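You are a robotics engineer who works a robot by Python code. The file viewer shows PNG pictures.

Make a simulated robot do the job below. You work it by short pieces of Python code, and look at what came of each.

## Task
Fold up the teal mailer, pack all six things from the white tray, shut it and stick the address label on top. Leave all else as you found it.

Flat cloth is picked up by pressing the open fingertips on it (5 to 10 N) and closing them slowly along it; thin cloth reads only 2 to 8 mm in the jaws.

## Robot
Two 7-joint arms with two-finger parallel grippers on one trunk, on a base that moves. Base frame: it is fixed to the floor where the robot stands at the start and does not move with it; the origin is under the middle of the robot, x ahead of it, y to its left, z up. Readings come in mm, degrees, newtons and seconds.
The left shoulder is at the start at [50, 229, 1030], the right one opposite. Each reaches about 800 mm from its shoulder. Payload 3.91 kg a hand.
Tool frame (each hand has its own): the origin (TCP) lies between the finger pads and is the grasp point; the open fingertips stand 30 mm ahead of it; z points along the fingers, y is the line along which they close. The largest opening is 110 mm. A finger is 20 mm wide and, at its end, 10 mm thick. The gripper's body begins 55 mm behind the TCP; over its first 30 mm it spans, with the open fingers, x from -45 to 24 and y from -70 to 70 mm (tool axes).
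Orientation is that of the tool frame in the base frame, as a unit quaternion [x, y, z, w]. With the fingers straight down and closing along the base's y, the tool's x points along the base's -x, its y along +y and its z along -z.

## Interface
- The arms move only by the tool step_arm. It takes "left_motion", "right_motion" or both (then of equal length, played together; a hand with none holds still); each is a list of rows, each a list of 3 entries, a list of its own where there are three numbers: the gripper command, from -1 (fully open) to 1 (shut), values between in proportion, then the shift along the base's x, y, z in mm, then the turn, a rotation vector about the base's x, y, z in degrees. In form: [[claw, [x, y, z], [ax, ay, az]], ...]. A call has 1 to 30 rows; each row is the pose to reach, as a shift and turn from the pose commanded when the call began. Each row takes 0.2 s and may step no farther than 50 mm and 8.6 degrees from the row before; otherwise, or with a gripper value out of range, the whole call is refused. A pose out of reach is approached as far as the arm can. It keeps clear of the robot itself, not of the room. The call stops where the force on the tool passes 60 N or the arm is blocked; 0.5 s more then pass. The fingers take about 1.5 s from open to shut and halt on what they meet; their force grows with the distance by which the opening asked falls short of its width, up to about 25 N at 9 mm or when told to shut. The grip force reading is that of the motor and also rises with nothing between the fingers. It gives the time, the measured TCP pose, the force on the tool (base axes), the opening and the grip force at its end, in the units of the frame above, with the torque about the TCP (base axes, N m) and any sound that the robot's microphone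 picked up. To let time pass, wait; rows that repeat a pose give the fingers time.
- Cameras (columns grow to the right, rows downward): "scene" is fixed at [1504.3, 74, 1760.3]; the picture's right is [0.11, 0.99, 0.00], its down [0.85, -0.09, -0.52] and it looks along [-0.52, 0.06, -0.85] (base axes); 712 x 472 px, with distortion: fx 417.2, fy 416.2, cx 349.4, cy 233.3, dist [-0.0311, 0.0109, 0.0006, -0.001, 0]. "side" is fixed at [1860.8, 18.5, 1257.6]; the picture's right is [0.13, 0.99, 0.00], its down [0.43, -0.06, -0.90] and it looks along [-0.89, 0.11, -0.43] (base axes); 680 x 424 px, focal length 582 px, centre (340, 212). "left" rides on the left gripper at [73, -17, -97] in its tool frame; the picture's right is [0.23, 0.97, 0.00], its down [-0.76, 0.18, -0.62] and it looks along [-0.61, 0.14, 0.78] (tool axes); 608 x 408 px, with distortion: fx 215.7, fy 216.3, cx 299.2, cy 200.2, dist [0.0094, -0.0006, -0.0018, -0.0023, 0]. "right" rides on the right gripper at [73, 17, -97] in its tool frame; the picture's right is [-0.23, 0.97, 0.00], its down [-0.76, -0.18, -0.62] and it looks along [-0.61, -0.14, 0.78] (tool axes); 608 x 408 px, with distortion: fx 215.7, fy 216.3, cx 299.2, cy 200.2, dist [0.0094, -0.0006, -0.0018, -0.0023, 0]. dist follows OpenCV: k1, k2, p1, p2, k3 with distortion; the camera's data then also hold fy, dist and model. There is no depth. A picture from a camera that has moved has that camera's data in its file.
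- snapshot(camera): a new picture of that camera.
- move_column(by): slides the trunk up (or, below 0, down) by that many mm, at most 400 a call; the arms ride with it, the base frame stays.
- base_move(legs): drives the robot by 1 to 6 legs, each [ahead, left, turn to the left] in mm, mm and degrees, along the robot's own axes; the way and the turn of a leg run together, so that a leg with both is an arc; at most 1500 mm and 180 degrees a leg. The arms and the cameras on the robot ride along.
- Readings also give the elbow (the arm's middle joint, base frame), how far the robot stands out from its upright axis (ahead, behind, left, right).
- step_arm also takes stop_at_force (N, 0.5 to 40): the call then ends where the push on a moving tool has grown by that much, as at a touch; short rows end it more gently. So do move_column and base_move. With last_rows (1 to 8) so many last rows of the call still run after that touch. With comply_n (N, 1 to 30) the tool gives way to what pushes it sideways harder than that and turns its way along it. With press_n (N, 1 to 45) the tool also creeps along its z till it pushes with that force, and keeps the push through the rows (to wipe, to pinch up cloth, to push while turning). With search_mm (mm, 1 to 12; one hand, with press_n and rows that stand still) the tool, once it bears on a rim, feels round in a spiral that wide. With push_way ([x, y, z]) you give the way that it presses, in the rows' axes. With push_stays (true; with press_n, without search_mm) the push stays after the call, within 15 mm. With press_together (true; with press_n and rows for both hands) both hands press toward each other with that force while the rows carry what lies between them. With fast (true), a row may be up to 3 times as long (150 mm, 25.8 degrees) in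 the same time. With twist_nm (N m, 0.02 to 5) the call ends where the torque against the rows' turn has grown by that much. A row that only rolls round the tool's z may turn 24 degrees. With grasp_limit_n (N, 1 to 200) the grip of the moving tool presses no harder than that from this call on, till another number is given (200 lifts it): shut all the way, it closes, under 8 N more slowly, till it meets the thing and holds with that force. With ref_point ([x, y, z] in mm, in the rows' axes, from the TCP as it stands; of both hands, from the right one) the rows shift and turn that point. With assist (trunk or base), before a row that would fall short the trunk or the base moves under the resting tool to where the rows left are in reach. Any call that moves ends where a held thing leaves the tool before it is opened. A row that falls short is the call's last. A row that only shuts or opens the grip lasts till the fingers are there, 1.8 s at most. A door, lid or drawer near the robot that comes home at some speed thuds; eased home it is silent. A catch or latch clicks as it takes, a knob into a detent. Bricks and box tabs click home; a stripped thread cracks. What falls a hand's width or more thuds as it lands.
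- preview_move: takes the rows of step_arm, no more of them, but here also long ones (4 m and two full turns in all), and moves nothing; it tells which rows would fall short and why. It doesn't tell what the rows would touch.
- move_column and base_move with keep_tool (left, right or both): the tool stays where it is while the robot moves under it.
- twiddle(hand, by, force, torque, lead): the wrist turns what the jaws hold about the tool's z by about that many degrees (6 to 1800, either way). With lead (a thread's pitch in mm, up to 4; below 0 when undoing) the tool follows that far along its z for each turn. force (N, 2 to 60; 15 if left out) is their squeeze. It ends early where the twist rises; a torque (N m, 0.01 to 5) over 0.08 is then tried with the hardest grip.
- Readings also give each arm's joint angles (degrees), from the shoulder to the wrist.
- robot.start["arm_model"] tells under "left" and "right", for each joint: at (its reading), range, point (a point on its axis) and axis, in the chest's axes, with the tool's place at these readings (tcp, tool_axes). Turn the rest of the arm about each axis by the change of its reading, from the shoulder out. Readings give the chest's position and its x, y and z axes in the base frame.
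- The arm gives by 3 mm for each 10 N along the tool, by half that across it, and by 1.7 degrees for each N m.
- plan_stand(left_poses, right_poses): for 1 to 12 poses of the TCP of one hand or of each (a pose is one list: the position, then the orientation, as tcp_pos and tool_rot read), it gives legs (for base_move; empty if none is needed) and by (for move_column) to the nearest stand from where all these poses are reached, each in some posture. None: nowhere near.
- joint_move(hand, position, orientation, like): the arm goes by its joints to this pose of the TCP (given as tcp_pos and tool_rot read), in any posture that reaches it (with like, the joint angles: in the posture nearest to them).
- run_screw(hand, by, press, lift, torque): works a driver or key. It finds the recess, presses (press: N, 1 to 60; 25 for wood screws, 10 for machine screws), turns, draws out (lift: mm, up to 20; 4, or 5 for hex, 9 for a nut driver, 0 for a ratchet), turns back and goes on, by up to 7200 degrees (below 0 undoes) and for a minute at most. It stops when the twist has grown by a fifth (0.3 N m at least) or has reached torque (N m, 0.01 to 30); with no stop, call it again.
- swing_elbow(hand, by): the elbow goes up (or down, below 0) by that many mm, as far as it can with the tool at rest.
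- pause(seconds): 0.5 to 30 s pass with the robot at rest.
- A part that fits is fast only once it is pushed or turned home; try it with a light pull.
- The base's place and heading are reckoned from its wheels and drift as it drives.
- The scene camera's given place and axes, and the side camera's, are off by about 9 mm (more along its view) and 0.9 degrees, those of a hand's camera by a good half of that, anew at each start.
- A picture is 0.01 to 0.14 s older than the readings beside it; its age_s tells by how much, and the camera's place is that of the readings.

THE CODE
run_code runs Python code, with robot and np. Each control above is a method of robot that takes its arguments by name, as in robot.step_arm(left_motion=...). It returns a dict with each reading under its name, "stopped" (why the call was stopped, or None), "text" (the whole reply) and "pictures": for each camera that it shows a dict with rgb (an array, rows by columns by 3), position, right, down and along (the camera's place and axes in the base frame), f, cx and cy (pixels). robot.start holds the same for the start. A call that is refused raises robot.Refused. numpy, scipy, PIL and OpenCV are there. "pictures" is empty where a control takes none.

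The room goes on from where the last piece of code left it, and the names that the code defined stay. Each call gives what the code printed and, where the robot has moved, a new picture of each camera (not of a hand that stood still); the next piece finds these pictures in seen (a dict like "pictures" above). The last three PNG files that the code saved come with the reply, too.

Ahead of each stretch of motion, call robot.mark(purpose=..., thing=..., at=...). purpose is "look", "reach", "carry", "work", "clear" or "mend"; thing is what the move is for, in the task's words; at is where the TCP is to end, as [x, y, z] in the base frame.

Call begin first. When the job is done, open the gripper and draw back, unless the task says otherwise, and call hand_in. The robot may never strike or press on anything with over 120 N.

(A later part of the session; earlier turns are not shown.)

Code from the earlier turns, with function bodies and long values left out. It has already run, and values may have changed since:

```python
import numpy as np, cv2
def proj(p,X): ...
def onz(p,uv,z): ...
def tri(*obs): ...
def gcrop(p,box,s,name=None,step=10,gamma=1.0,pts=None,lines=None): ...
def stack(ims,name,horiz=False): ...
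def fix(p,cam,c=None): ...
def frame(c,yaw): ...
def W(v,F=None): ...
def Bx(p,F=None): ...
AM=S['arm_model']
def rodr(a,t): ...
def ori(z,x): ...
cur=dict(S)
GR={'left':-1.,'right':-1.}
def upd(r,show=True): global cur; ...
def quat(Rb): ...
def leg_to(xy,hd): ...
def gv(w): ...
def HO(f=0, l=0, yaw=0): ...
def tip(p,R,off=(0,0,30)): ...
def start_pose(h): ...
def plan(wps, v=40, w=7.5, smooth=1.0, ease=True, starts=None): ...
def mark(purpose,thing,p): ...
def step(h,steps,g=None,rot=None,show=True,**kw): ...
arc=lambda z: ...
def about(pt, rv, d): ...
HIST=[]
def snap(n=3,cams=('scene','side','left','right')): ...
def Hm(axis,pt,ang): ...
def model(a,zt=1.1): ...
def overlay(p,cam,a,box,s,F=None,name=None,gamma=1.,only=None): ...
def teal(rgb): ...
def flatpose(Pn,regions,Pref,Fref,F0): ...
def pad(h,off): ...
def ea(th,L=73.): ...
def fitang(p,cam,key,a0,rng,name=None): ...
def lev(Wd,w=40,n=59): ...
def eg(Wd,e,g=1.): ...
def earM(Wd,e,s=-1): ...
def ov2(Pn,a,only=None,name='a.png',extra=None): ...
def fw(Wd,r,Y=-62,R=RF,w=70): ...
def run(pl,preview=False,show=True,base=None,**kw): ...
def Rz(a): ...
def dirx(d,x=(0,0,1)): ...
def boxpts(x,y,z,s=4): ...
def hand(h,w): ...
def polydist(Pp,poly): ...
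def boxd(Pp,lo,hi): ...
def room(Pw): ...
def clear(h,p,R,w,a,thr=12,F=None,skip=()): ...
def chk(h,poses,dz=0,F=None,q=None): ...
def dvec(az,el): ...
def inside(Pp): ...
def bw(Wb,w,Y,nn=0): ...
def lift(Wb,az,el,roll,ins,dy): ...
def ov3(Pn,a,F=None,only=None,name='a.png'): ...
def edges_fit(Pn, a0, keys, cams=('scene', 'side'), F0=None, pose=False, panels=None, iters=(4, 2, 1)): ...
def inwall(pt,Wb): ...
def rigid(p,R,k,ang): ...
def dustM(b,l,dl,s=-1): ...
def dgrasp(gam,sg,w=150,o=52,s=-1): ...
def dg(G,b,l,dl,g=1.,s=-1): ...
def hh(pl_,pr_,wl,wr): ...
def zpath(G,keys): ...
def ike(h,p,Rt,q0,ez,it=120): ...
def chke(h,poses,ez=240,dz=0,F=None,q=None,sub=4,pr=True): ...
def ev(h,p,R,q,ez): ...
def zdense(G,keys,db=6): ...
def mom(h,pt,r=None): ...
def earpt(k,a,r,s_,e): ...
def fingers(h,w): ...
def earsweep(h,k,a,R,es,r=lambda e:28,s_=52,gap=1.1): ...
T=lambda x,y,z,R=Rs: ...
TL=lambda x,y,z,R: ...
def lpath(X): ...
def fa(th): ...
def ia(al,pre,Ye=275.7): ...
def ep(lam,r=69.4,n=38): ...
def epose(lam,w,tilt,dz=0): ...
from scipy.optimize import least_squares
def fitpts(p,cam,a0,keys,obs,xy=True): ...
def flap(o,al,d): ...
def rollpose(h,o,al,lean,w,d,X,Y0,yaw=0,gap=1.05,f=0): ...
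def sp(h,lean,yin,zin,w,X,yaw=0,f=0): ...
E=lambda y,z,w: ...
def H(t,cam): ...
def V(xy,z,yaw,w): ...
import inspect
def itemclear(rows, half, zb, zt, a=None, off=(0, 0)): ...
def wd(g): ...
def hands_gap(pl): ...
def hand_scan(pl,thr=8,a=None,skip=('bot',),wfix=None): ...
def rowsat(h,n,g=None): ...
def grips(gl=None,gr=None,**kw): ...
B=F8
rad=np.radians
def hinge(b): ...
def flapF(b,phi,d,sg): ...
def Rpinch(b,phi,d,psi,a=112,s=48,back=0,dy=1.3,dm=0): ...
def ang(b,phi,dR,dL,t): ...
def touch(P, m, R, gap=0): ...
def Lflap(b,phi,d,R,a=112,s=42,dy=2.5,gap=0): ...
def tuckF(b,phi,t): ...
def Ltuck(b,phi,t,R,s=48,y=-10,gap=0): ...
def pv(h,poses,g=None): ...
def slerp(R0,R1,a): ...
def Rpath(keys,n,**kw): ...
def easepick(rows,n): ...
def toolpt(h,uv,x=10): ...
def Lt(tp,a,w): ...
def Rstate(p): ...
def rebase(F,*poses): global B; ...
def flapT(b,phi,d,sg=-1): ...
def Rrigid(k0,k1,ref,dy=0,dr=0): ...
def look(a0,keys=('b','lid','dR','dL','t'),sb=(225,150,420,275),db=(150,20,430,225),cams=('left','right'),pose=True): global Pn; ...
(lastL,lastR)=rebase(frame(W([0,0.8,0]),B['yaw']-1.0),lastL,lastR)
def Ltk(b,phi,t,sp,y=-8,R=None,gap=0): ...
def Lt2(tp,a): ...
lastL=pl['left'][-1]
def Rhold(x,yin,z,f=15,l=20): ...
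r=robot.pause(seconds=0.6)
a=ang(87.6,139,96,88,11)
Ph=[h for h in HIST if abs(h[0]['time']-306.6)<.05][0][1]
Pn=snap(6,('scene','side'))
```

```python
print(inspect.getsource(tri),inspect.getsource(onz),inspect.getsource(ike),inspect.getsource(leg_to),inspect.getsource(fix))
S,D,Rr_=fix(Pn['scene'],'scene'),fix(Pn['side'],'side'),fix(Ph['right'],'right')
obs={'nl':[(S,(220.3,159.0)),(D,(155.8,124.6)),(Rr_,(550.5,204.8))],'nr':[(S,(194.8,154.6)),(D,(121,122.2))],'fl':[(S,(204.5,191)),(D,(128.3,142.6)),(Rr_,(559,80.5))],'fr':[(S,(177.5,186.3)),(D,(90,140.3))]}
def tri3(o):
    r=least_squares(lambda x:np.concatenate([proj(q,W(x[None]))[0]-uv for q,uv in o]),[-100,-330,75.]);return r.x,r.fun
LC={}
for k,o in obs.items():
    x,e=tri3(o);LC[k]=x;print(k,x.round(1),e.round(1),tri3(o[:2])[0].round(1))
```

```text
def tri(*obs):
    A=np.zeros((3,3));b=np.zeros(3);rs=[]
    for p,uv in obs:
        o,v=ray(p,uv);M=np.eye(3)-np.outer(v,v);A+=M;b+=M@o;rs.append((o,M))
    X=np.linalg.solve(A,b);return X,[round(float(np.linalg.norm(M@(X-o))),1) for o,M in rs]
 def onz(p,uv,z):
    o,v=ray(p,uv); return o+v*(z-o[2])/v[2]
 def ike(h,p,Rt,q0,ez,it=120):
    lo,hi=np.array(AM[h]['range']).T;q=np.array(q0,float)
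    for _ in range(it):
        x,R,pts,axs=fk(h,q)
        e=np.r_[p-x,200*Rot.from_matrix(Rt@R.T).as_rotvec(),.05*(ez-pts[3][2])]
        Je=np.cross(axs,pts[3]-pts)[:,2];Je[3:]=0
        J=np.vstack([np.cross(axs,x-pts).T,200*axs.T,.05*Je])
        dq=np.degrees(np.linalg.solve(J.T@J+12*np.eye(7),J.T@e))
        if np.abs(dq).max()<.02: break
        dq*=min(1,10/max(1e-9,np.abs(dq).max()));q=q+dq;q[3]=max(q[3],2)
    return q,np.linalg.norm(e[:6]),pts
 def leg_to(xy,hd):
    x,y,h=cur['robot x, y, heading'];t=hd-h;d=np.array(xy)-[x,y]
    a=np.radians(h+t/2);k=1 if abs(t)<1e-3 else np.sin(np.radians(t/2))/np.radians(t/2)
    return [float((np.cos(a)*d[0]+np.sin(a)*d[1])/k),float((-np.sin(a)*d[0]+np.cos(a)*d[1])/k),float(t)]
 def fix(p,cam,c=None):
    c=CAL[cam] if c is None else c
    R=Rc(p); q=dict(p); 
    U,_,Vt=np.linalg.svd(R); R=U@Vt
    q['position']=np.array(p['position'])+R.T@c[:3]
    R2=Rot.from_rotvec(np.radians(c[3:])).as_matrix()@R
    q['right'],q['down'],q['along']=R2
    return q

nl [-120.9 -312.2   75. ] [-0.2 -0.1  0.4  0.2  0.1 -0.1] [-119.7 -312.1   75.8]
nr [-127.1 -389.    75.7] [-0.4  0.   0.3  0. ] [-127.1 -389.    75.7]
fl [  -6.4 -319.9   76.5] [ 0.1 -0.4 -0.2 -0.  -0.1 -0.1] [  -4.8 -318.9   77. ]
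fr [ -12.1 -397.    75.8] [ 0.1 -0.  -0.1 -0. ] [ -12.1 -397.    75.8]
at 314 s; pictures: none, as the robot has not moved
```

```python
print('lip',Bx(onz(Rr_,(538,184.5),820+74)),'block near top',Bx(onz(Rr_,(526,177),820+73)))
def stand(back=0,left=0,turn=0,dz=0):
    Rch=np.array(cur['chest axes']).T;ch=np.array(cur['chest position'])+Rch@[-back,left,0]+[0,0,dz];return ch,rodr([0,0,1],rad(turn))@Rch
def chs(h,poses,st,ez=0,q=None,sub=4,pr=True):
    ch,Rch=st;q=np.array(cur[h+'_joint angles'] if q is None else q,float);lo,hi=np.array(AM[h]['range']).T;prev=None;out=[]
    for p,R,*_ in poses:
        for a_ in (np.arange(1,sub+1)/sub if prev else [1]):
            pp,RR=(p,R) if not prev else (prev[0]+(p-prev[0])*a_,slerp(prev[1],R,a_))
            q,e,pts=ike(h,Rch.T@(W(pp)-ch),Rch.T@B['R']@RR,q,ez)
        prev=(np.array(p,float),R);el,wr=ch+Rch@pts[3],ch+Rch@pts[5];rm=room(np.r_[np.linspace(ch+Rch@pts[1],el,15),np.linspace(el,wr,15)])
        m=min((q-lo).min(),(hi-q).min());out.append((m,e))
        if pr: print('  ',h[0],np.round(p).astype(int).tolist(),'q',q.round().astype(int).tolist(),'!!' if m<3 else '','err',round(e,1),'reach',round(np.linalg.norm(pts[5]-pts[1])),'elb',Bx(el).round().astype(int).tolist(),{k:round(v.min()) for k,v in rm.items() if v.min()<90})
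    return q,out
def Rlab(p,hd=-4,pit=6,cam=1):
    z=np.array([np.cos(rad(pit))*np.cos(rad(hd)),np.cos(rad(pit))*np.sin(rad(hd)),-np.sin(rad(pit))]);R=ori(z,[0,cam,0]);return tip(p,R),R,1.
P1=Rpinch(87.6,140.5,88,66,a=115,s=54)
for back in (80,130):
    st=stand(back);print('back',back)
    chs('right',[lastR,P1,Rpinch(87.6,140.5,88,66,a=115,s=54,back=32),Rhold(34,-117.5,76.2)],st,ez=-15)
    chs('left',[Ltk(87.6,140,11,42,y=0),Ltk(87.6,140,72,42,y=-25),Ltk(88,163,100,42,y=-25),(tip([50,0,77],HO(30,0,0)),HO(30,0,0))],st,ez=30)
```

```text
lip [ -95.9 -303.5   74. ] block near top [ -84.9 -294.7   73. ]
back 80
   r [-46, -104, 120] q [89, 21, -118, 104, -157, 77, 118]  err 0.0 reach 405 elb [-218, -367, 365] {}
   r [-56, -112, 111] q [90, 14, -134, 105, -175, 88, 131] !! err 0.0 reach 402 elb [-212, -335, 365] {}
   r [-87, -112, 120] q [90, 14, -133, 112, -176, 94, 131] !! err 0.1 reach 376 elb [-213, -337, 365] {}
   r [37, -137, 105] q [88, 26, -107, 67, -80, 49, 41]  err 0.0 reach 531 elb [-224, -392, 365] {}
   l [-82, 0, 234] q [96, 18, -90, 86, -94, 87, -117]  err 0.0 reach 474 elb [-269, 258, 410] {}
   l [-88, -25, 181] q [96, 14, -101, 85, -92, 77, -113]  err 0.0 reach 476 elb [-262, 237, 410] {}
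   l [-87, -25, 107] q [97, 10, -116, 83, -89, 63, -111]  err 0.0 reach 483 elb [-258, 216, 410] {}
   l [35, 0, 103] q [98, 3, -129, 65, -96, 43, -112]  err 0.0 reach 536 elb [-253, 182, 410] {}
back 130
   r [-46, -104, 120] q [89, 18, -117, 93, -155, 69, 114]  err 0.0 reach 447 elb [-265, -360, 365] {}
   r [-56, -112, 111] q [90, 13, -132, 95, -175, 79, 129] !! err 0.0 reach 440 elb [-262, -335, 365] {}
   r [-87, -112, 120] q [90, 15, -131, 103, -175, 85, 128] !! err 0.0 reach 413 elb [-263, -344, 365] {}
   r [37, -137, 105] q [89, 14, -114, 45, -62, 50, 24]  err 0.0 reach 580 elb [-262, -339, 365] {}
   l [-82, 0, 234] q [96, 13, -91, 71, -93, 86, -127]  err 0.0 reach 520 elb [-311, 228, 410] {}
   l [-88, -25, 181] q [96, 9, -103, 71, -89, 76, -123]  err 0.0 reach 520 elb [-307, 208, 410] {}
   l [-87, -25, 107] q [97, 4, -120, 68, -80, 60, -123]  err 0.0 reach 528 elb [-303, 184, 410] {}
   l [35, 0, 103] q [99, -13, -159, 43, -45, 32, -140] !! err 0.0 reach 582 elb [-305, 100, 410] {}
at 314 s; pictures: none, as the robot has not moved
```

```python
mark('reach','right dust flap, lower pinch that leaves the tuck flap room',P1[0])
GR['right']=gv(17)
pl=plan({'right':[(P1[0],P1[1],gv(17))]},v=12,w=6.5,starts={'right':lastR[:2]})
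pl={'right':[(lastR[0],lastR[1],gv(17))]+pl['right']}
r=run(pl,base={'right':lastR[:2]});lastR=pl['right'][-1];print(lastR[0])
Pn=snap(3)
a=ang(87.6,140.5,86,86,6)
stack([overlay(Pn[c],c,a,(0,0,608,300),1.9,gamma=.6) for c in ('left','right')],'b.png')
stack([overlay(Pn['scene'],'scene',a,(225,130,420,275),4.5),overlay(Pn['side'],'side',a,(150,40,430,225),3.2)],'a.png')
```

```text
t 317.1 stopped: None
  left box [-79.4  -0.1 237.7] z [0.17, 0.0, -0.99] x [-0.99, -0.0, -0.17] F [ 0.9 -0.1  0.9] w 0.2 gf 20.0 elb [-207.  281.  461.] q [106, 22, -101, 104, -86, 80, -103]
  right box [ -56.1 -112.2  112.6] z [0.96, 0.01, -0.27] x [0.27, 0.03, 0.96] F [-0.1  0.5  0.1] w 17.5 gf 0.1 elb [-134. -260.  403.] q [97, 0, -146, 118, -164, 101, 150]
  > right joints allow a turn about the tool's z of: [20.0, -320.0]
  > chest position: [361.2, 125.7, 1203.3]
  > stops so far: 2
[ -56.4 -111.8  111.1]
at 317 s; pictures: scene, right, side, b.png, a.png
```

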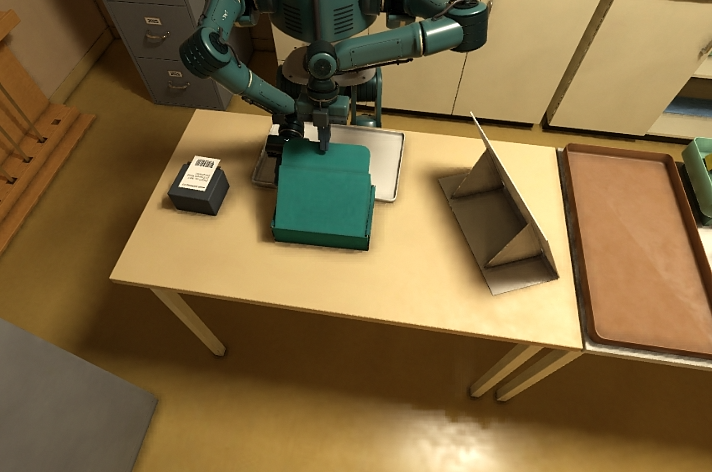

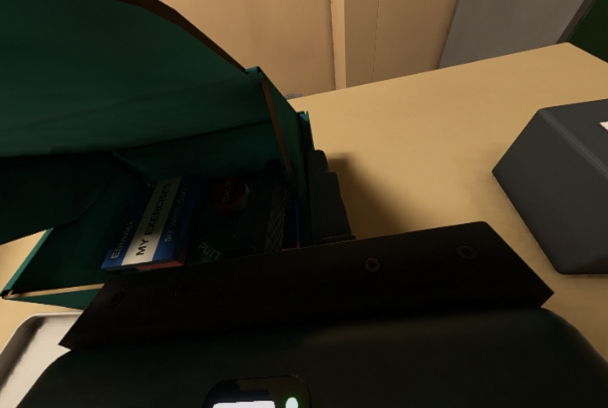

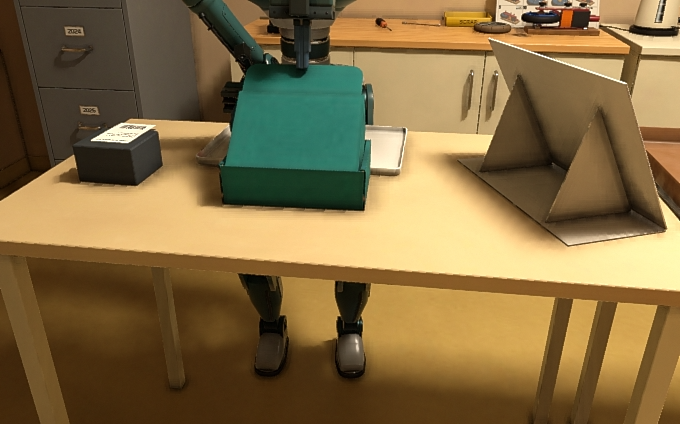

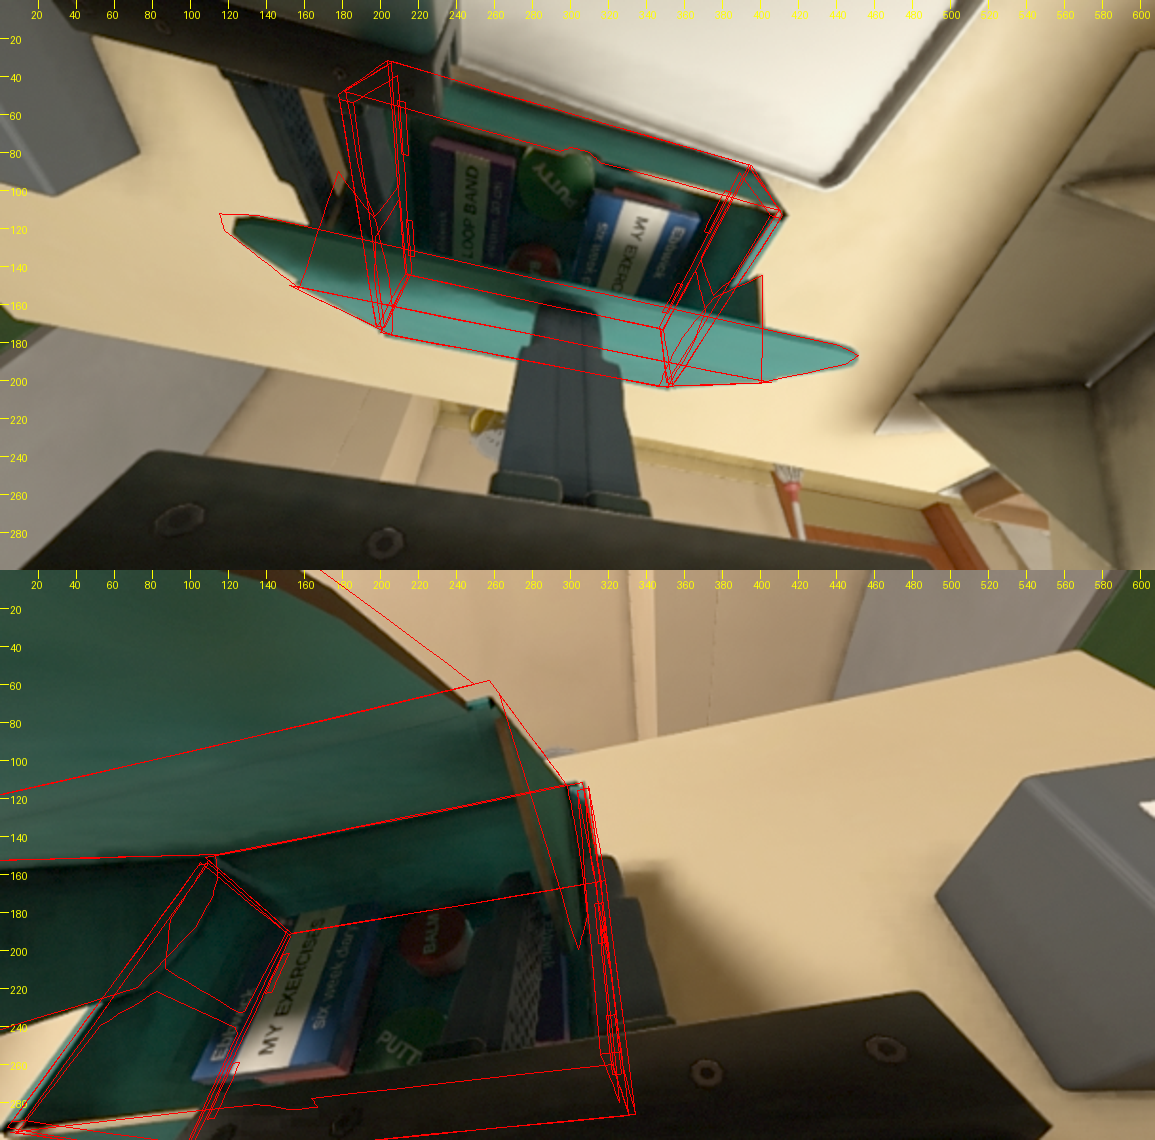

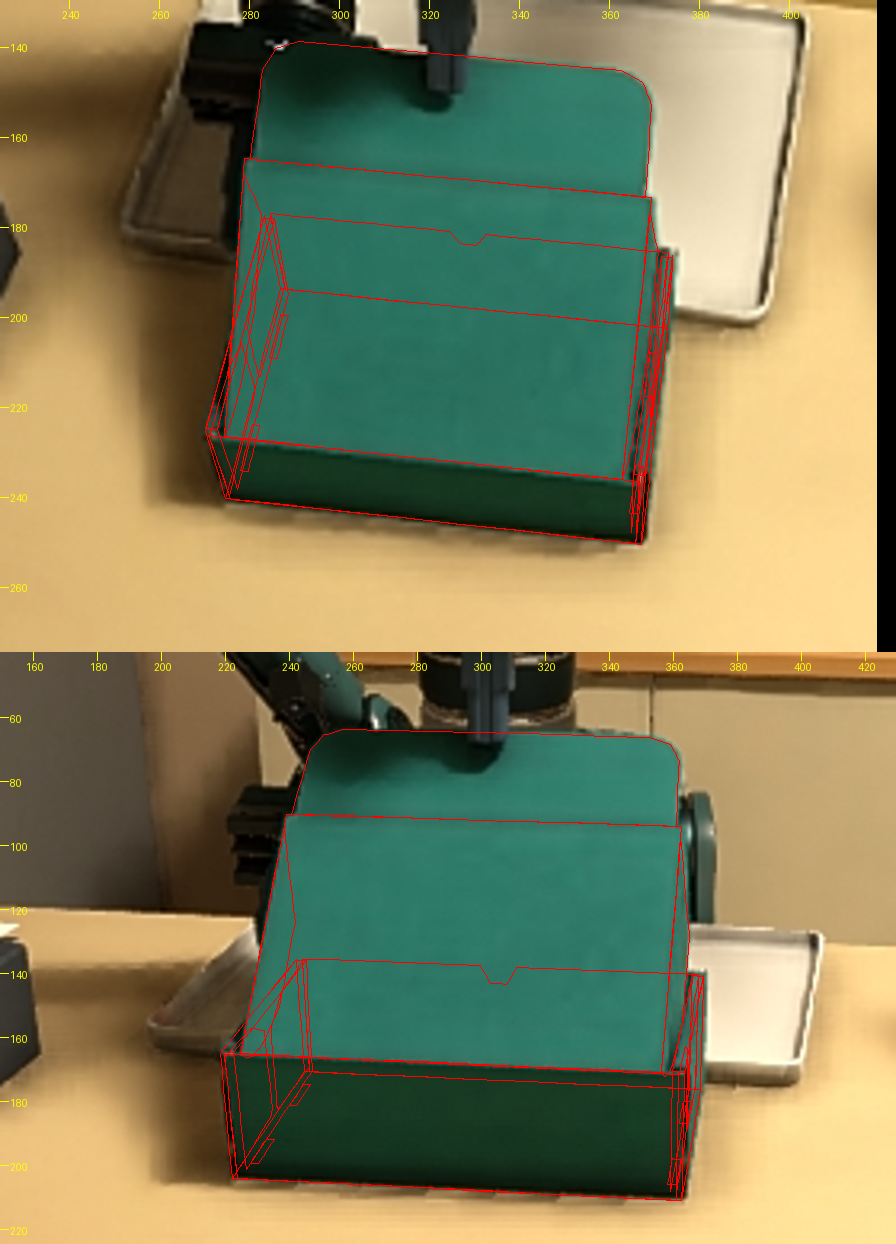

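```python
n1=(lastR[0]+[0,0.5,-3],lastR[1],gv(12))
r=run({'right':[n1,(n1[0],n1[1],1.)]},base={'right':lastR[:2]},show=False);lastR=(n1[0],n1[1],1.);print(cur['right_grip_width'],cur['right_gripper_force'])
if 1.2<cur['right_grip_width']<4:
    Lr=[Ltk(87.6,140.5+1.2*min(1,3*u),7+65*u,42,y=-20*u) for u in np.linspace(0,1,61)[1:]]
    pl={'left':easepick(Lr,7)};print(lastL[0].round(1),[p.round() for p,_,_ in pl['left']])
    mark('work','tuck flap of the mailer, folded down',pl['left'][-1][0])
    r=run(pl,base={'left':lastL[:2]});lastL=pl['left'][-1];print(lastL[0],cur['right_wrist_torque'])
    Pn=snap(3)
    a=ang(87.6,141.7,86,86,72)
    stack([overlay(Pn[c],c,a,(0,0,608,300),1.9,gamma=.6) for c in ('left','right')],'b.png')
    stack([overlay(Pn['scene'],'scene',a,(225,130,420,275),4.5),overlay(Pn['side'],'side',a,(150,40,430,225),3.2)],'a.png')
```

```text
2.1 25.0
[-79.2   0.  237.1] [array([-85.,  -2., 231.]), array([-92.,  -5., 218.]), array([-96.,  -9., 205.]), array([-96., -13., 192.]), array([-94., -16., 185.]), array([-92., -19., 179.]), array([-90., -20., 176.])]
t 319.8 stopped: None
  left box [-90.9 -18.7 178.1] z [0.17, 0.01, -0.99] x [-0.99, -0.01, -0.17] F [-2.3  4.6  4.7] w 0.2 gf 19.6 elb [-194.  264.  431.] q [100, 18, -105, 105, -93, 75, -97]
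  right box [ -56.1 -112.5  109. ] z [0.97, 0.01, -0.26] x [0.26, 0.02, 0.96] F [ 0.2 -4.8 -0.7] w 2.0 gf 25.4 elb [-135. -261.  400.] q [96, 1, -146, 117, -165, 101, 150]
  > left joints allow a turn about the tool's z of: [70.0, -270.0]
  > chest position: [360.8, 125.7, 1203.2]
  > stops so far: 2
[-89.9 -20.  176. ] [0.27, -0.25, 0.11]
at 320 s; pictures: scene, right, left, side, b.png, a.png
```

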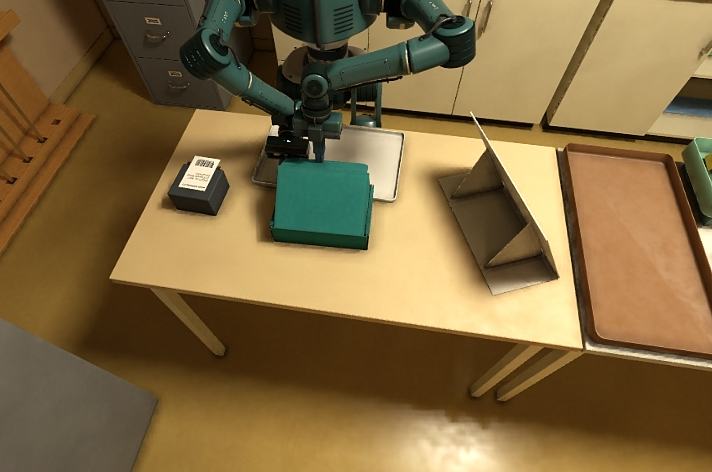

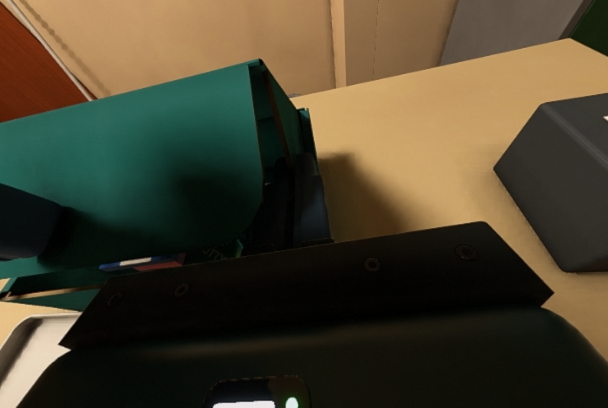

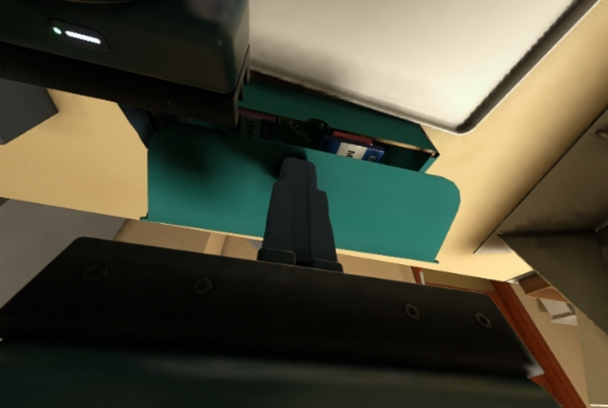

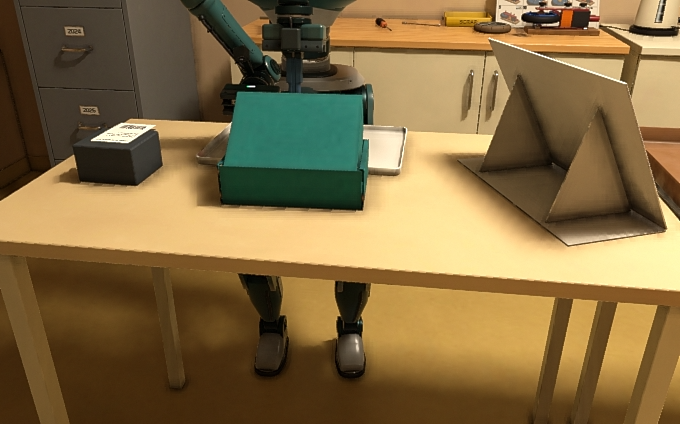

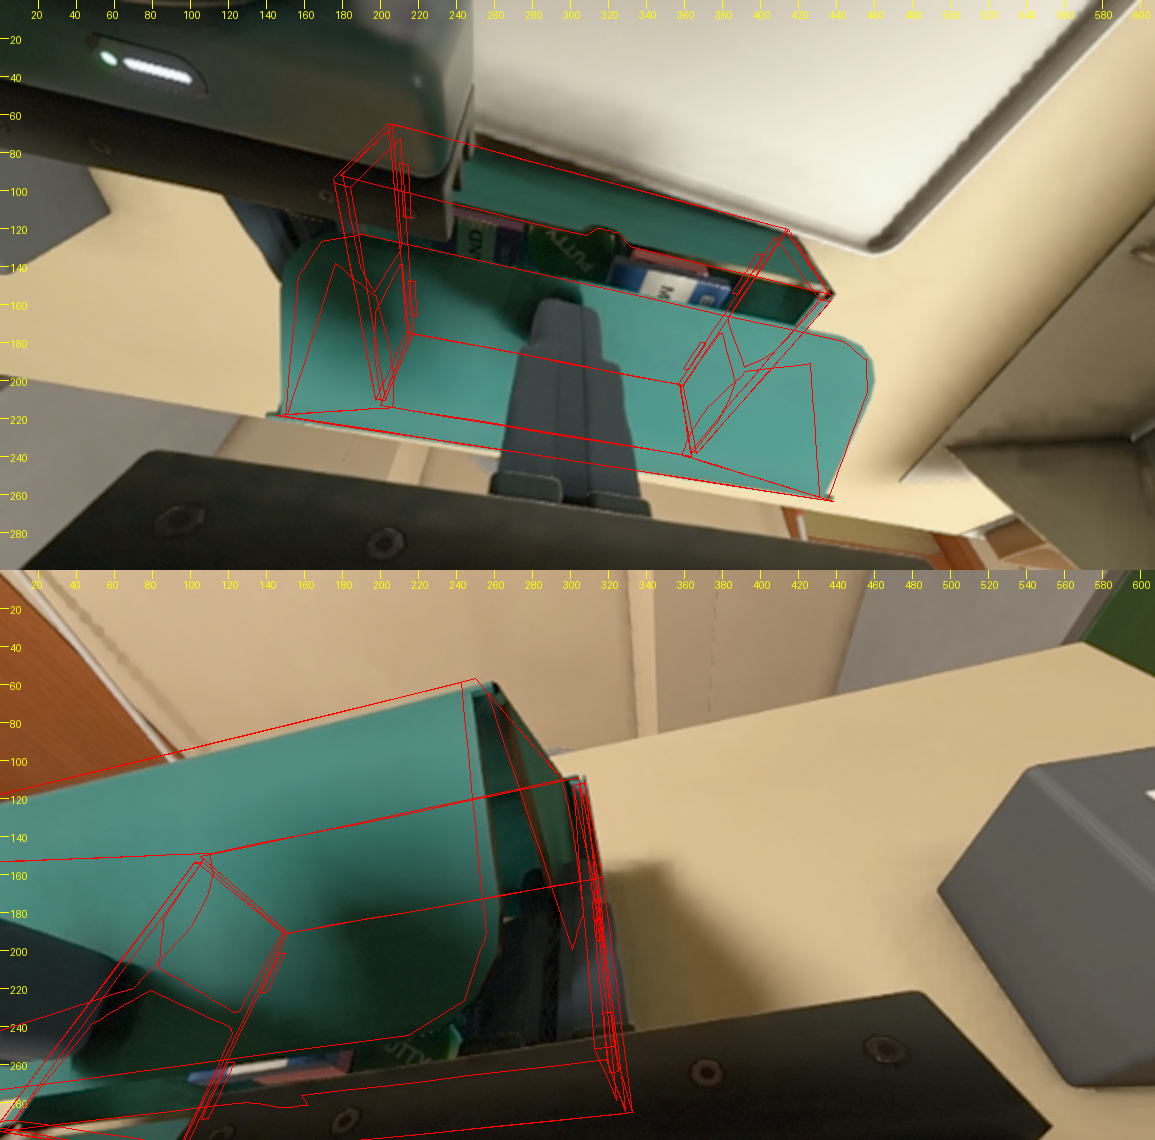

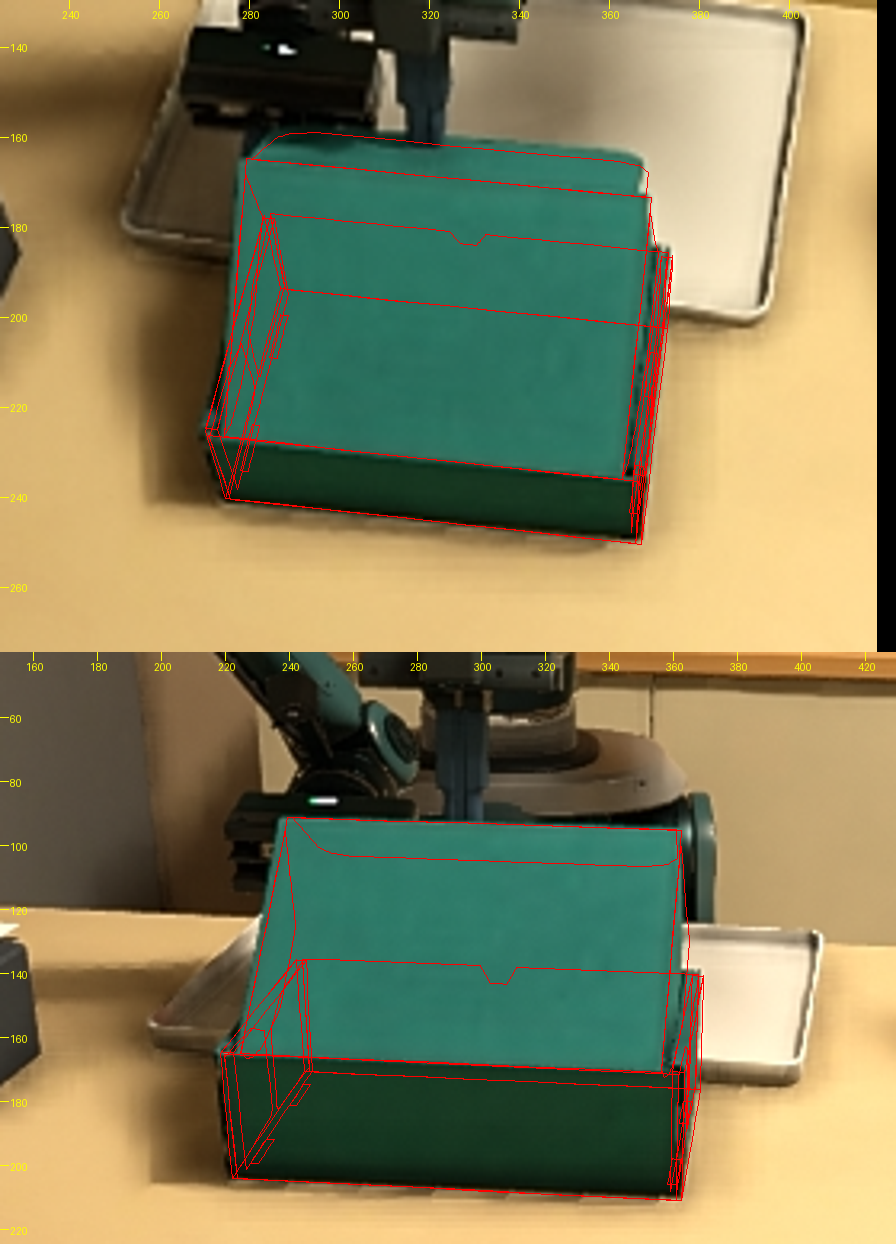

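```python
Rz=lambda d:rodr([0,0,1],rad(d))
Rp=lastR[1];t0=lastR[0]+30*Rp[:,2];print('tip',t0)
h=Rhold(36,-117.5,76.2);Rh=h[1];print(h[0],h[0]+30*Rh[:,2])
def Rt(tp,R,w): return (tip(tp,R),R,gv(w))
R1=Rz(7)@Rp
Rw=[Rt(t0-30*Rp[:,2]+[0,-1,0],R1,17),Rt(t0+[-36,-30,10],Rz(16)@slerp(Rp,Rh,.06),12),Rt(t0+[-20,-68,14],Rz(16)@slerp(Rp,Rh,.35),0),Rt([15,-165,108],Rz(4)@slerp(Rp,Rh,.8),0),(h[0]+[0,-8,16],Rh,1.),(h[0]+[0,0,7],Rh,1.)]
GR['right']=gv(17)
pl=plan({'right':Rw},v=[20,26,34,36,26,12],w=7.5,smooth=.7,starts={'right':lastR[:2]})
Lrel=Ltk(87.6,141.7,53,42,y=-16);A=ang(87.6,141.7,86,86,51)
for i,(p,R,g) in enumerate(pl['right']): print(i,(p+30*R[:,2]).round(),clear('right',p-[0,1.3,0],R,wd(g),A,thr=9),hh((p,R),Lrel[:2],wd(g),0))
r=run({'right':pl['right'],'left':[Lrel]*len(pl['right'])},preview=True,base={'right':lastR[:2],'left':lastL[:2]})
```

```text
tip [ -27.5 -110.9  100. ]
[  38.6 -136.9  105.1] [  45.9 -126.9   77.8]
0 [ -37. -111.  103.] [('fp', 'dR', 5.2), ('fm', 'dR', 8.8)] 14.7
1 [ -52. -116.  107.] [('fm', 'dR', 5.5)] 24.6
2 [ -60. -130.  109.] [] 45.5
3 [ -60. -147.  111.] [] 64.5
4 [ -54. -162.  112.] [] 80.0
5 [ -46. -174.  113.] [] 84.5
6 [ -33. -176.  112.] [] 82.5
7 [ -17. -172.  111.] [] 77.6
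8 [  -2. -169.  109.] [] 77.4
9 [  14. -163.  107.] [] 77.2
10 [  30. -151.  101.] [] 74.7
11 [  42. -137.   94.] [] 82.2
12 [  46. -130.   88.] [('fm', 'dR', 8.1)] 82.5
13 [  46. -127.   85.] [('fp', 'sR', 8.8), ('fm', 'lid', 8.5), ('fm', 'sR', 8.4), ('fm', 'dR', 5.3)] 81.8
14 right hand would fall short: row 1, 2, 3, 4, 5, 6, 7, 8 (row 1: joint 3, 5 at its end (1 is at the shoulder); short by 4.0 mm and 1.0 degrees; another posture of the arm reaches the last pose; with assist the robot looks for a place from which the rows are in reach)
at 320 s; pictures: scene, side
```

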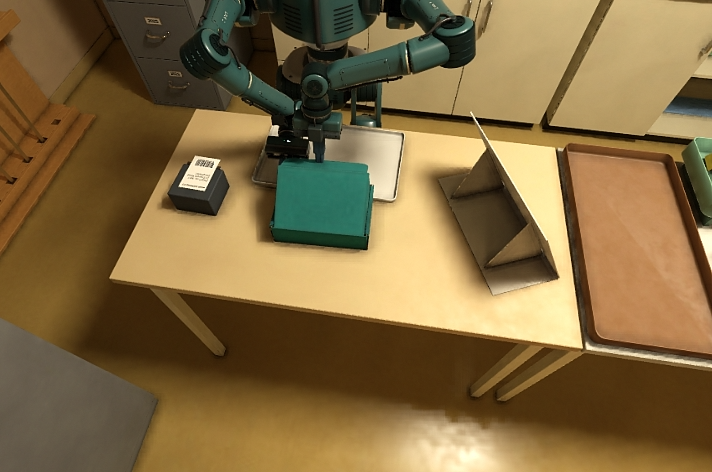

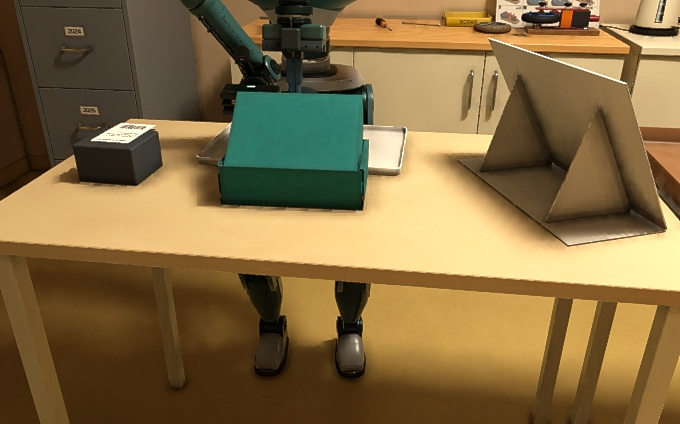

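```python
Ry=lambda d:rodr([0,1,0],rad(d))
def tryway(Rw):
    pl=plan({'right':Rw},v=[20,26,34,36,26,12],w=7.5,smooth=.7,starts={'right':lastR[:2]})
    for i,(p,R,g) in enumerate(pl['right'][:-2]):
        c=clear('right',p-[0,1.3,0],R,wd(g),A,thr=8);d=hh((p,R),Lrel[:2],wd(g),0)
        if c or d<25: print(i,(p+30*R[:,2]).round(),c,d)
    run({'right':pl['right'],'left':[Lrel]*len(pl['right'])},preview=True,base={'right':lastR[:2],'left':lastL[:2]});return pl
for pit,yw in((5,0),(8,-3)):
    Rw=[Rt(t0+[-30,-1,4],Rz(yw)@Ry(pit)@Rp,17),Rt(t0+[-38,-32,5],Rz(yw)@Ry(pit+13)@Rp,12),Rt(t0+[-20,-68,10],slerp(Rp,Rh,.48),0),Rt([15,-165,108],slerp(Rp,Rh,.85),0),(h[0]+[0,-8,16],Rh,1.),(h[0]+[0,0,7],Rh,1.)]
    pl=tryway(Rw)
```

```text
0 [ -37. -111.  101.] [('fp', 'dR', 4.9)] 11.7
1 [ -53. -115.  104.] [('fm', 'dR', 6.3)] 8.5
2 [ -61. -128.  104.] [('fm', 'dR', 5.4)] 16.3
13 every row is in reach
0 [ -37. -111.  101.] [('fp', 'dR', 4.6)] 9.5
1 [ -53. -115.  104.] [('fm', 'dR', 6.0)] 1.8
2 [ -61. -127.  104.] [('fm', 'dR', 4.1)] 12.7
13 every row is in reach
at 320 s; pictures: scene, side
```

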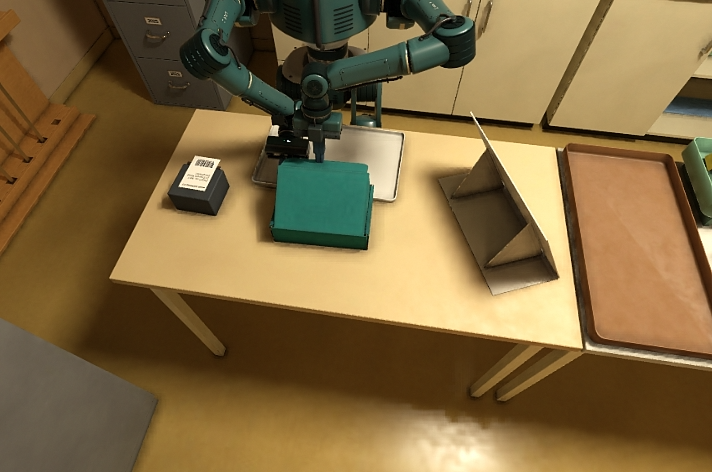

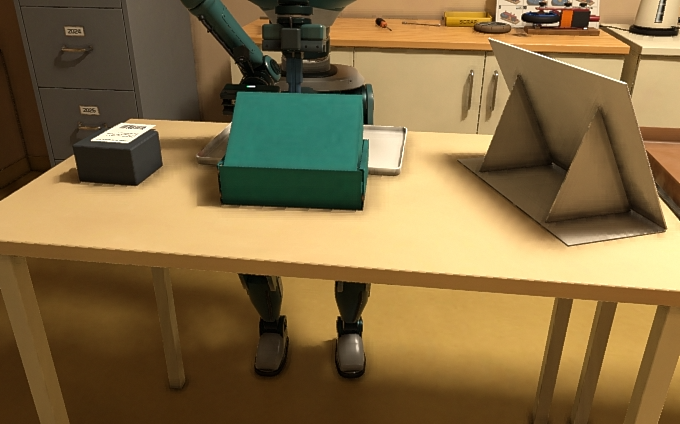

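```python
Lrel=Ltk(87.6,141.7,53,42,y=-13)
Rw=[Rt(t0+[-33,-1,3],Ry(3)@Rp,17),Rt(t0+[-42,-34,4],Ry(13)@Rp,12),Rt(t0+[-20,-70,10],slerp(Rp,Rh,.46),0),Rt([15,-165,108],slerp(Rp,Rh,.85),0),(h[0]+[0,-8,16],Rh,1.),(h[0]+[0,0,7],Rh,1.)]
plR=tryway(Rw);GR['right']=1.
mark('work','tuck flap of the mailer, eased so the box stays put',Lrel[0])
mid=Ltk(87.6,141.7,61,42,y=-16)
r=run({'left':[mid,Lrel]},base={'left':lastL[:2]});lastL=Lrel
```

```text
0 [ -37. -111.  101.] [('fp', 'dR', 4.8)] 14.0
1 [ -55. -115.  103.] [('fm', 'dR', 6.5)] 16.1
2 [ -65. -131.  104.] [] 23.9
13 every row is in reach
t 320.5 stopped: None
  left box [-94.1 -13.4 189. ] z [0.17, -0.0, -0.99] x [-0.99, -0.0, -0.17] F [ 0.4 -2.   2.4] w 0.2 gf 19.8 elb [-197.  271.  439.] q [102, 20, -104, 107, -92, 76, -97]
  right box [ -57.7 -111.7  110.5] z [0.96, 0.01, -0.27] x [0.27, 0.03, 0.96] F [-0.4  0.6  0.1] w 2.0 gf 24.8 elb [-133. -260.  402.] q [96, 0, -146, 118, -164, 101, 150]
  > left joints allow a turn about the tool's z of: [70.0, -270.0]
  > chest position: [361.1, 125.6, 1203.1]
  > stops so far: 2
at 321 s; pictures: scene, left, side
```

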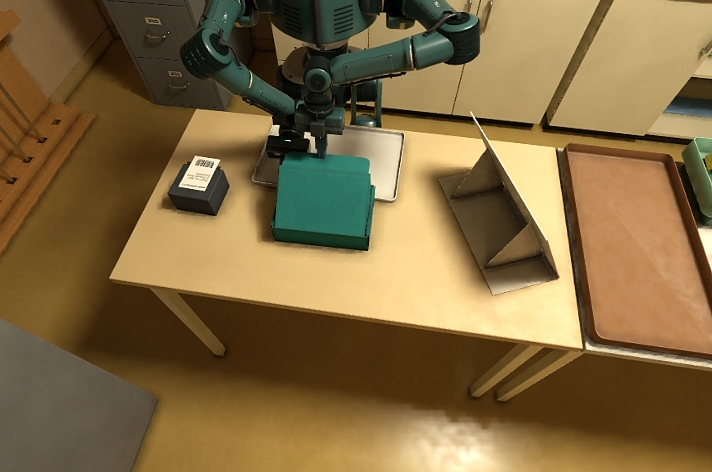

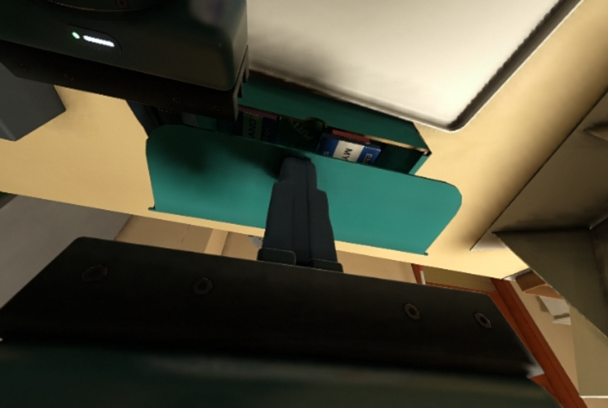

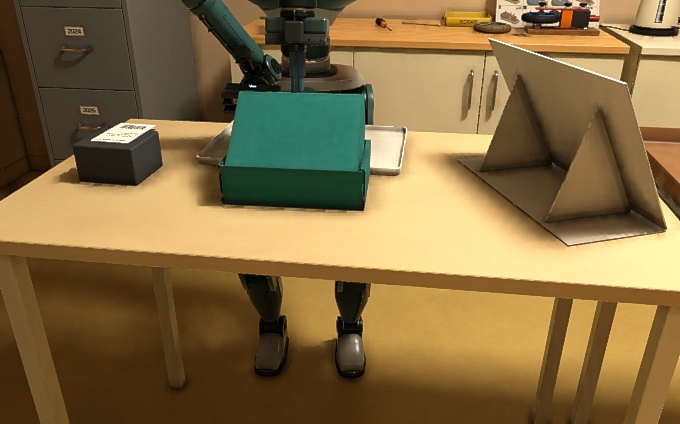

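```python
pl={'right':[(lastR[0],lastR[1],gv(17))]+plR['right']}
mark('reach','top of the right wall of the mailer, to hold the box',h[0])
r=run(pl,base={'right':lastR[:2]});lastR=pl['right'][-1];print(lastR[0])
a,Fq=look(ang(87.6,142,86,86,50),keys=('lid','t'),sb=(225,135,420,275),db=(150,40,430,225))
```

```text
t 324.0 stopped: None
  left box [-94.6 -12.6 187.9] z [0.17, 0.0, -0.99] x [-0.99, -0.0, -0.17] F [-0.4 -0.6  0.5] w 0.2 gf 19.2 elb [-196.  271.  437.] q [102, 20, -104, 107, -92, 76, -98]
  right box [  38.4 -136.2  112.7] z [0.24, 0.33, -0.91] x [0.97, -0.0, 0.26] F [ 0.5 -0.1  0.7] w 0.2 gf 19.6 elb [-160. -417.  430.] q [103, 31, -126, 91, -82, 37, 59]
  > right joints allow a turn about the tool's z of: [120.0, -230.0]
  > chest position: [360.2, 126.0, 1198.1]
  > stops so far: 2
[  38.6 -136.9  112.1]
{'lid': 56.4, 't': 43.5} [ 2.6 -0.1  4.6]
at 324 s; pictures: scene, right, side, a.png, b.png
```

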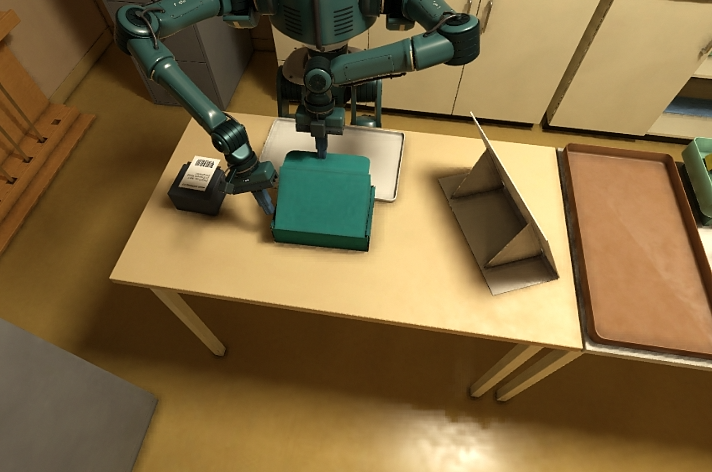

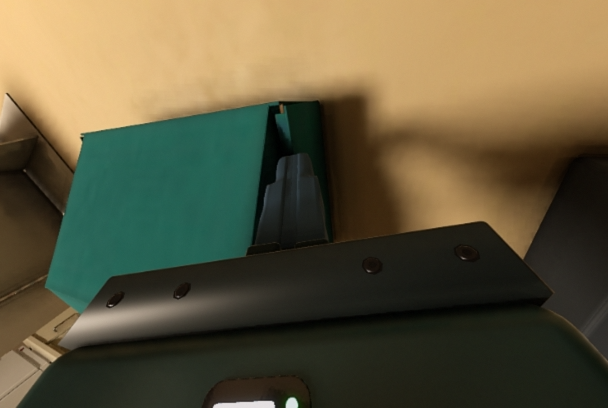

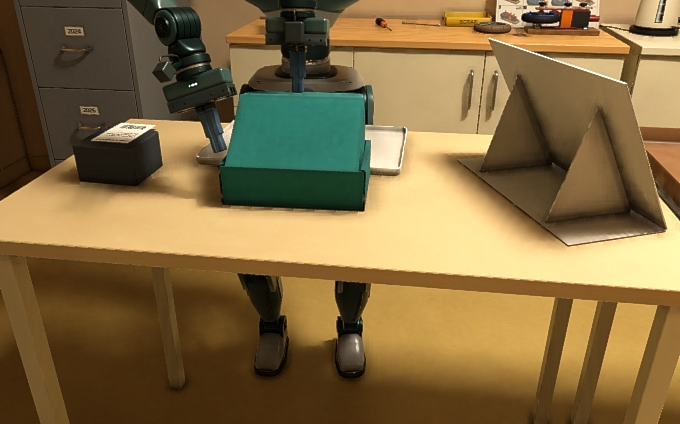

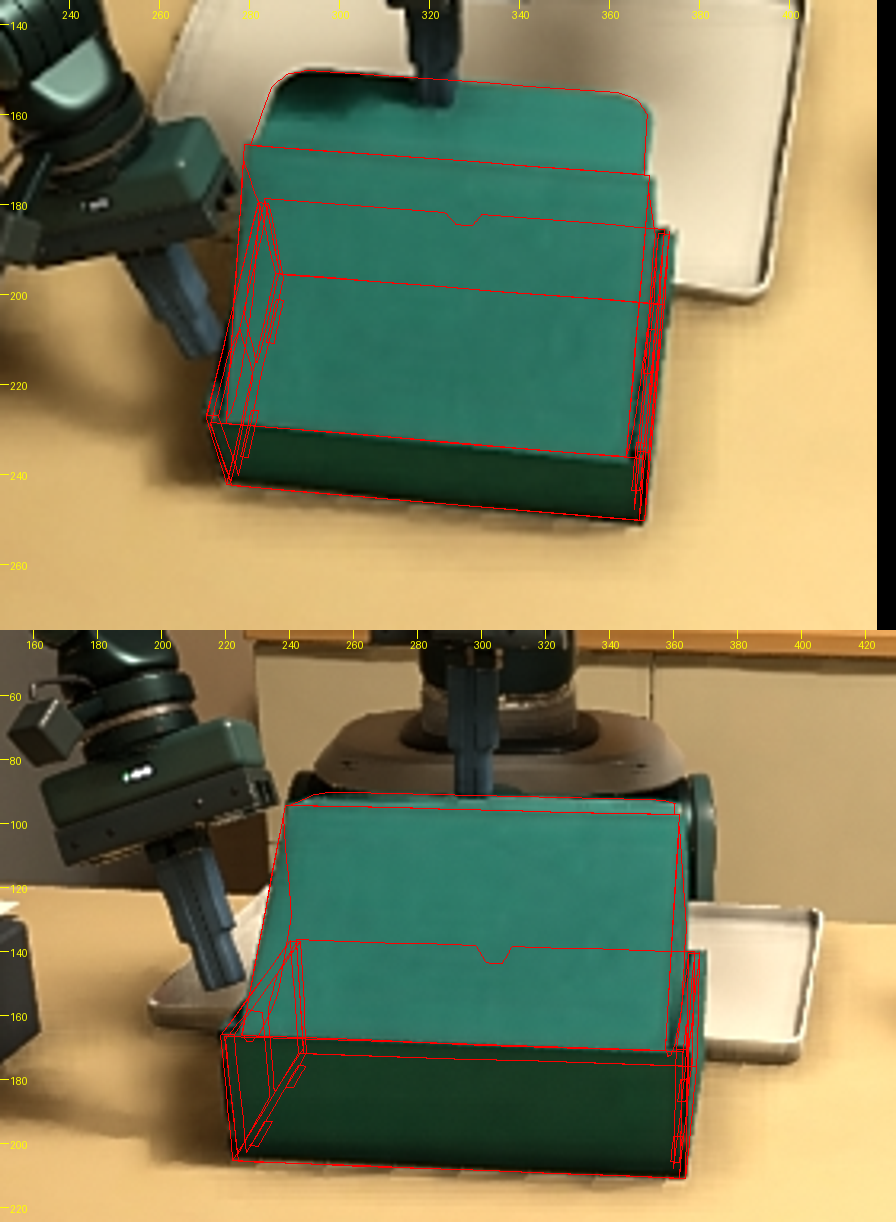

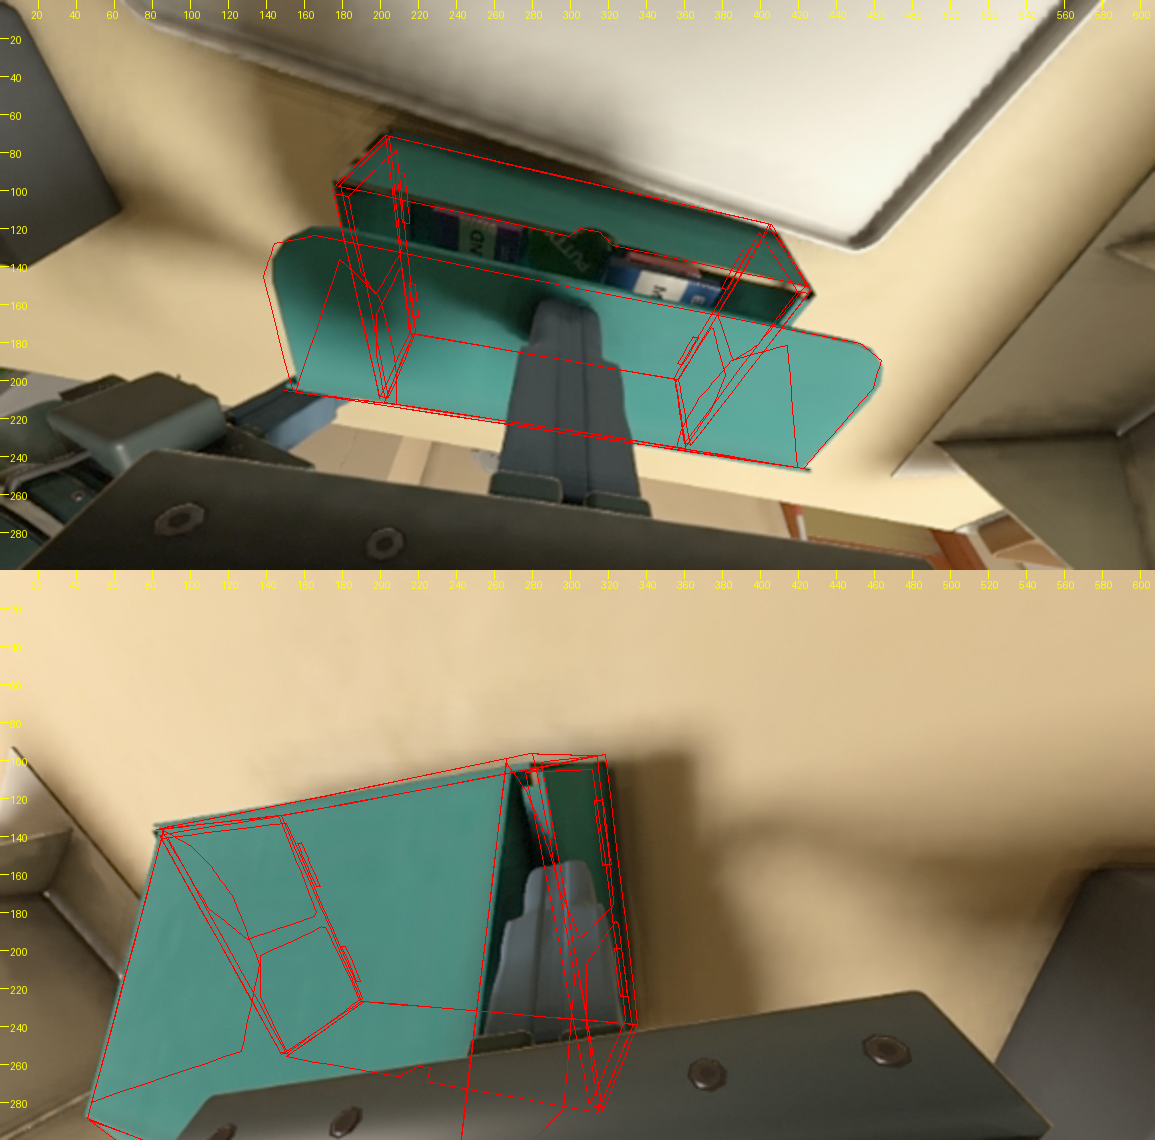

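```python
mark('work','mailer, held down by its right wall',h[0])
r=step('right',[(0,0,-4),(0,0,-7),(0,0,-8),(0,0,-8),(0,0,-8)],press_n=16,push_way=(0,0,-1),push_stays=True)
Pn=snap(3)
B_=frame(W([1.5,0,0]),B['yaw']+.6);a=ang(87.6,144,86,86,44)
stack([overlay(Pn[c],c,a,(0,0,608,300),1.9,gamma=.6,F=B_) for c in ('left','right')],'b.png')
stack([overlay(Pn['scene'],'scene',a,(225,130,420,275),4.5,F=B_),overlay(Pn['side'],'side',a,(150,40,430,225),3.2,F=B_)],'a.png')
```

```text
t 325.2 stopped: None
  left box [-96.2 -13.2 189.1] z [0.17, 0.0, -0.99] x [-0.99, -0.0, -0.17] F [ 0.  -0.6  1.1] w 0.2 gf 19.4 elb [-196.  271.  437.] q [102, 20, -104, 107, -92, 76, -98]
  right box [  38.8 -134.6  101.3] z [0.25, 0.34, -0.91] x [0.97, -0.0, 0.26] F [-4.3 -1.9 15.8] w 0.2 gf 19.4 elb [-159. -414.  419.] q [101, 31, -126, 91, -83, 35, 59]
  > left_mean force: [-0.12, -0.35, 0.93]
  > right_mean force: [-3.75, -1.31, 16.55]
  > right_still pressing with: 16
  > right joints allow a turn about the tool's z of: [120.0, -230.0]
  > chest position: [359.7, 125.4, 1198.8]
  > stops so far: 2
at 325 s; pictures: scene, right, side, b.png, a.png
```

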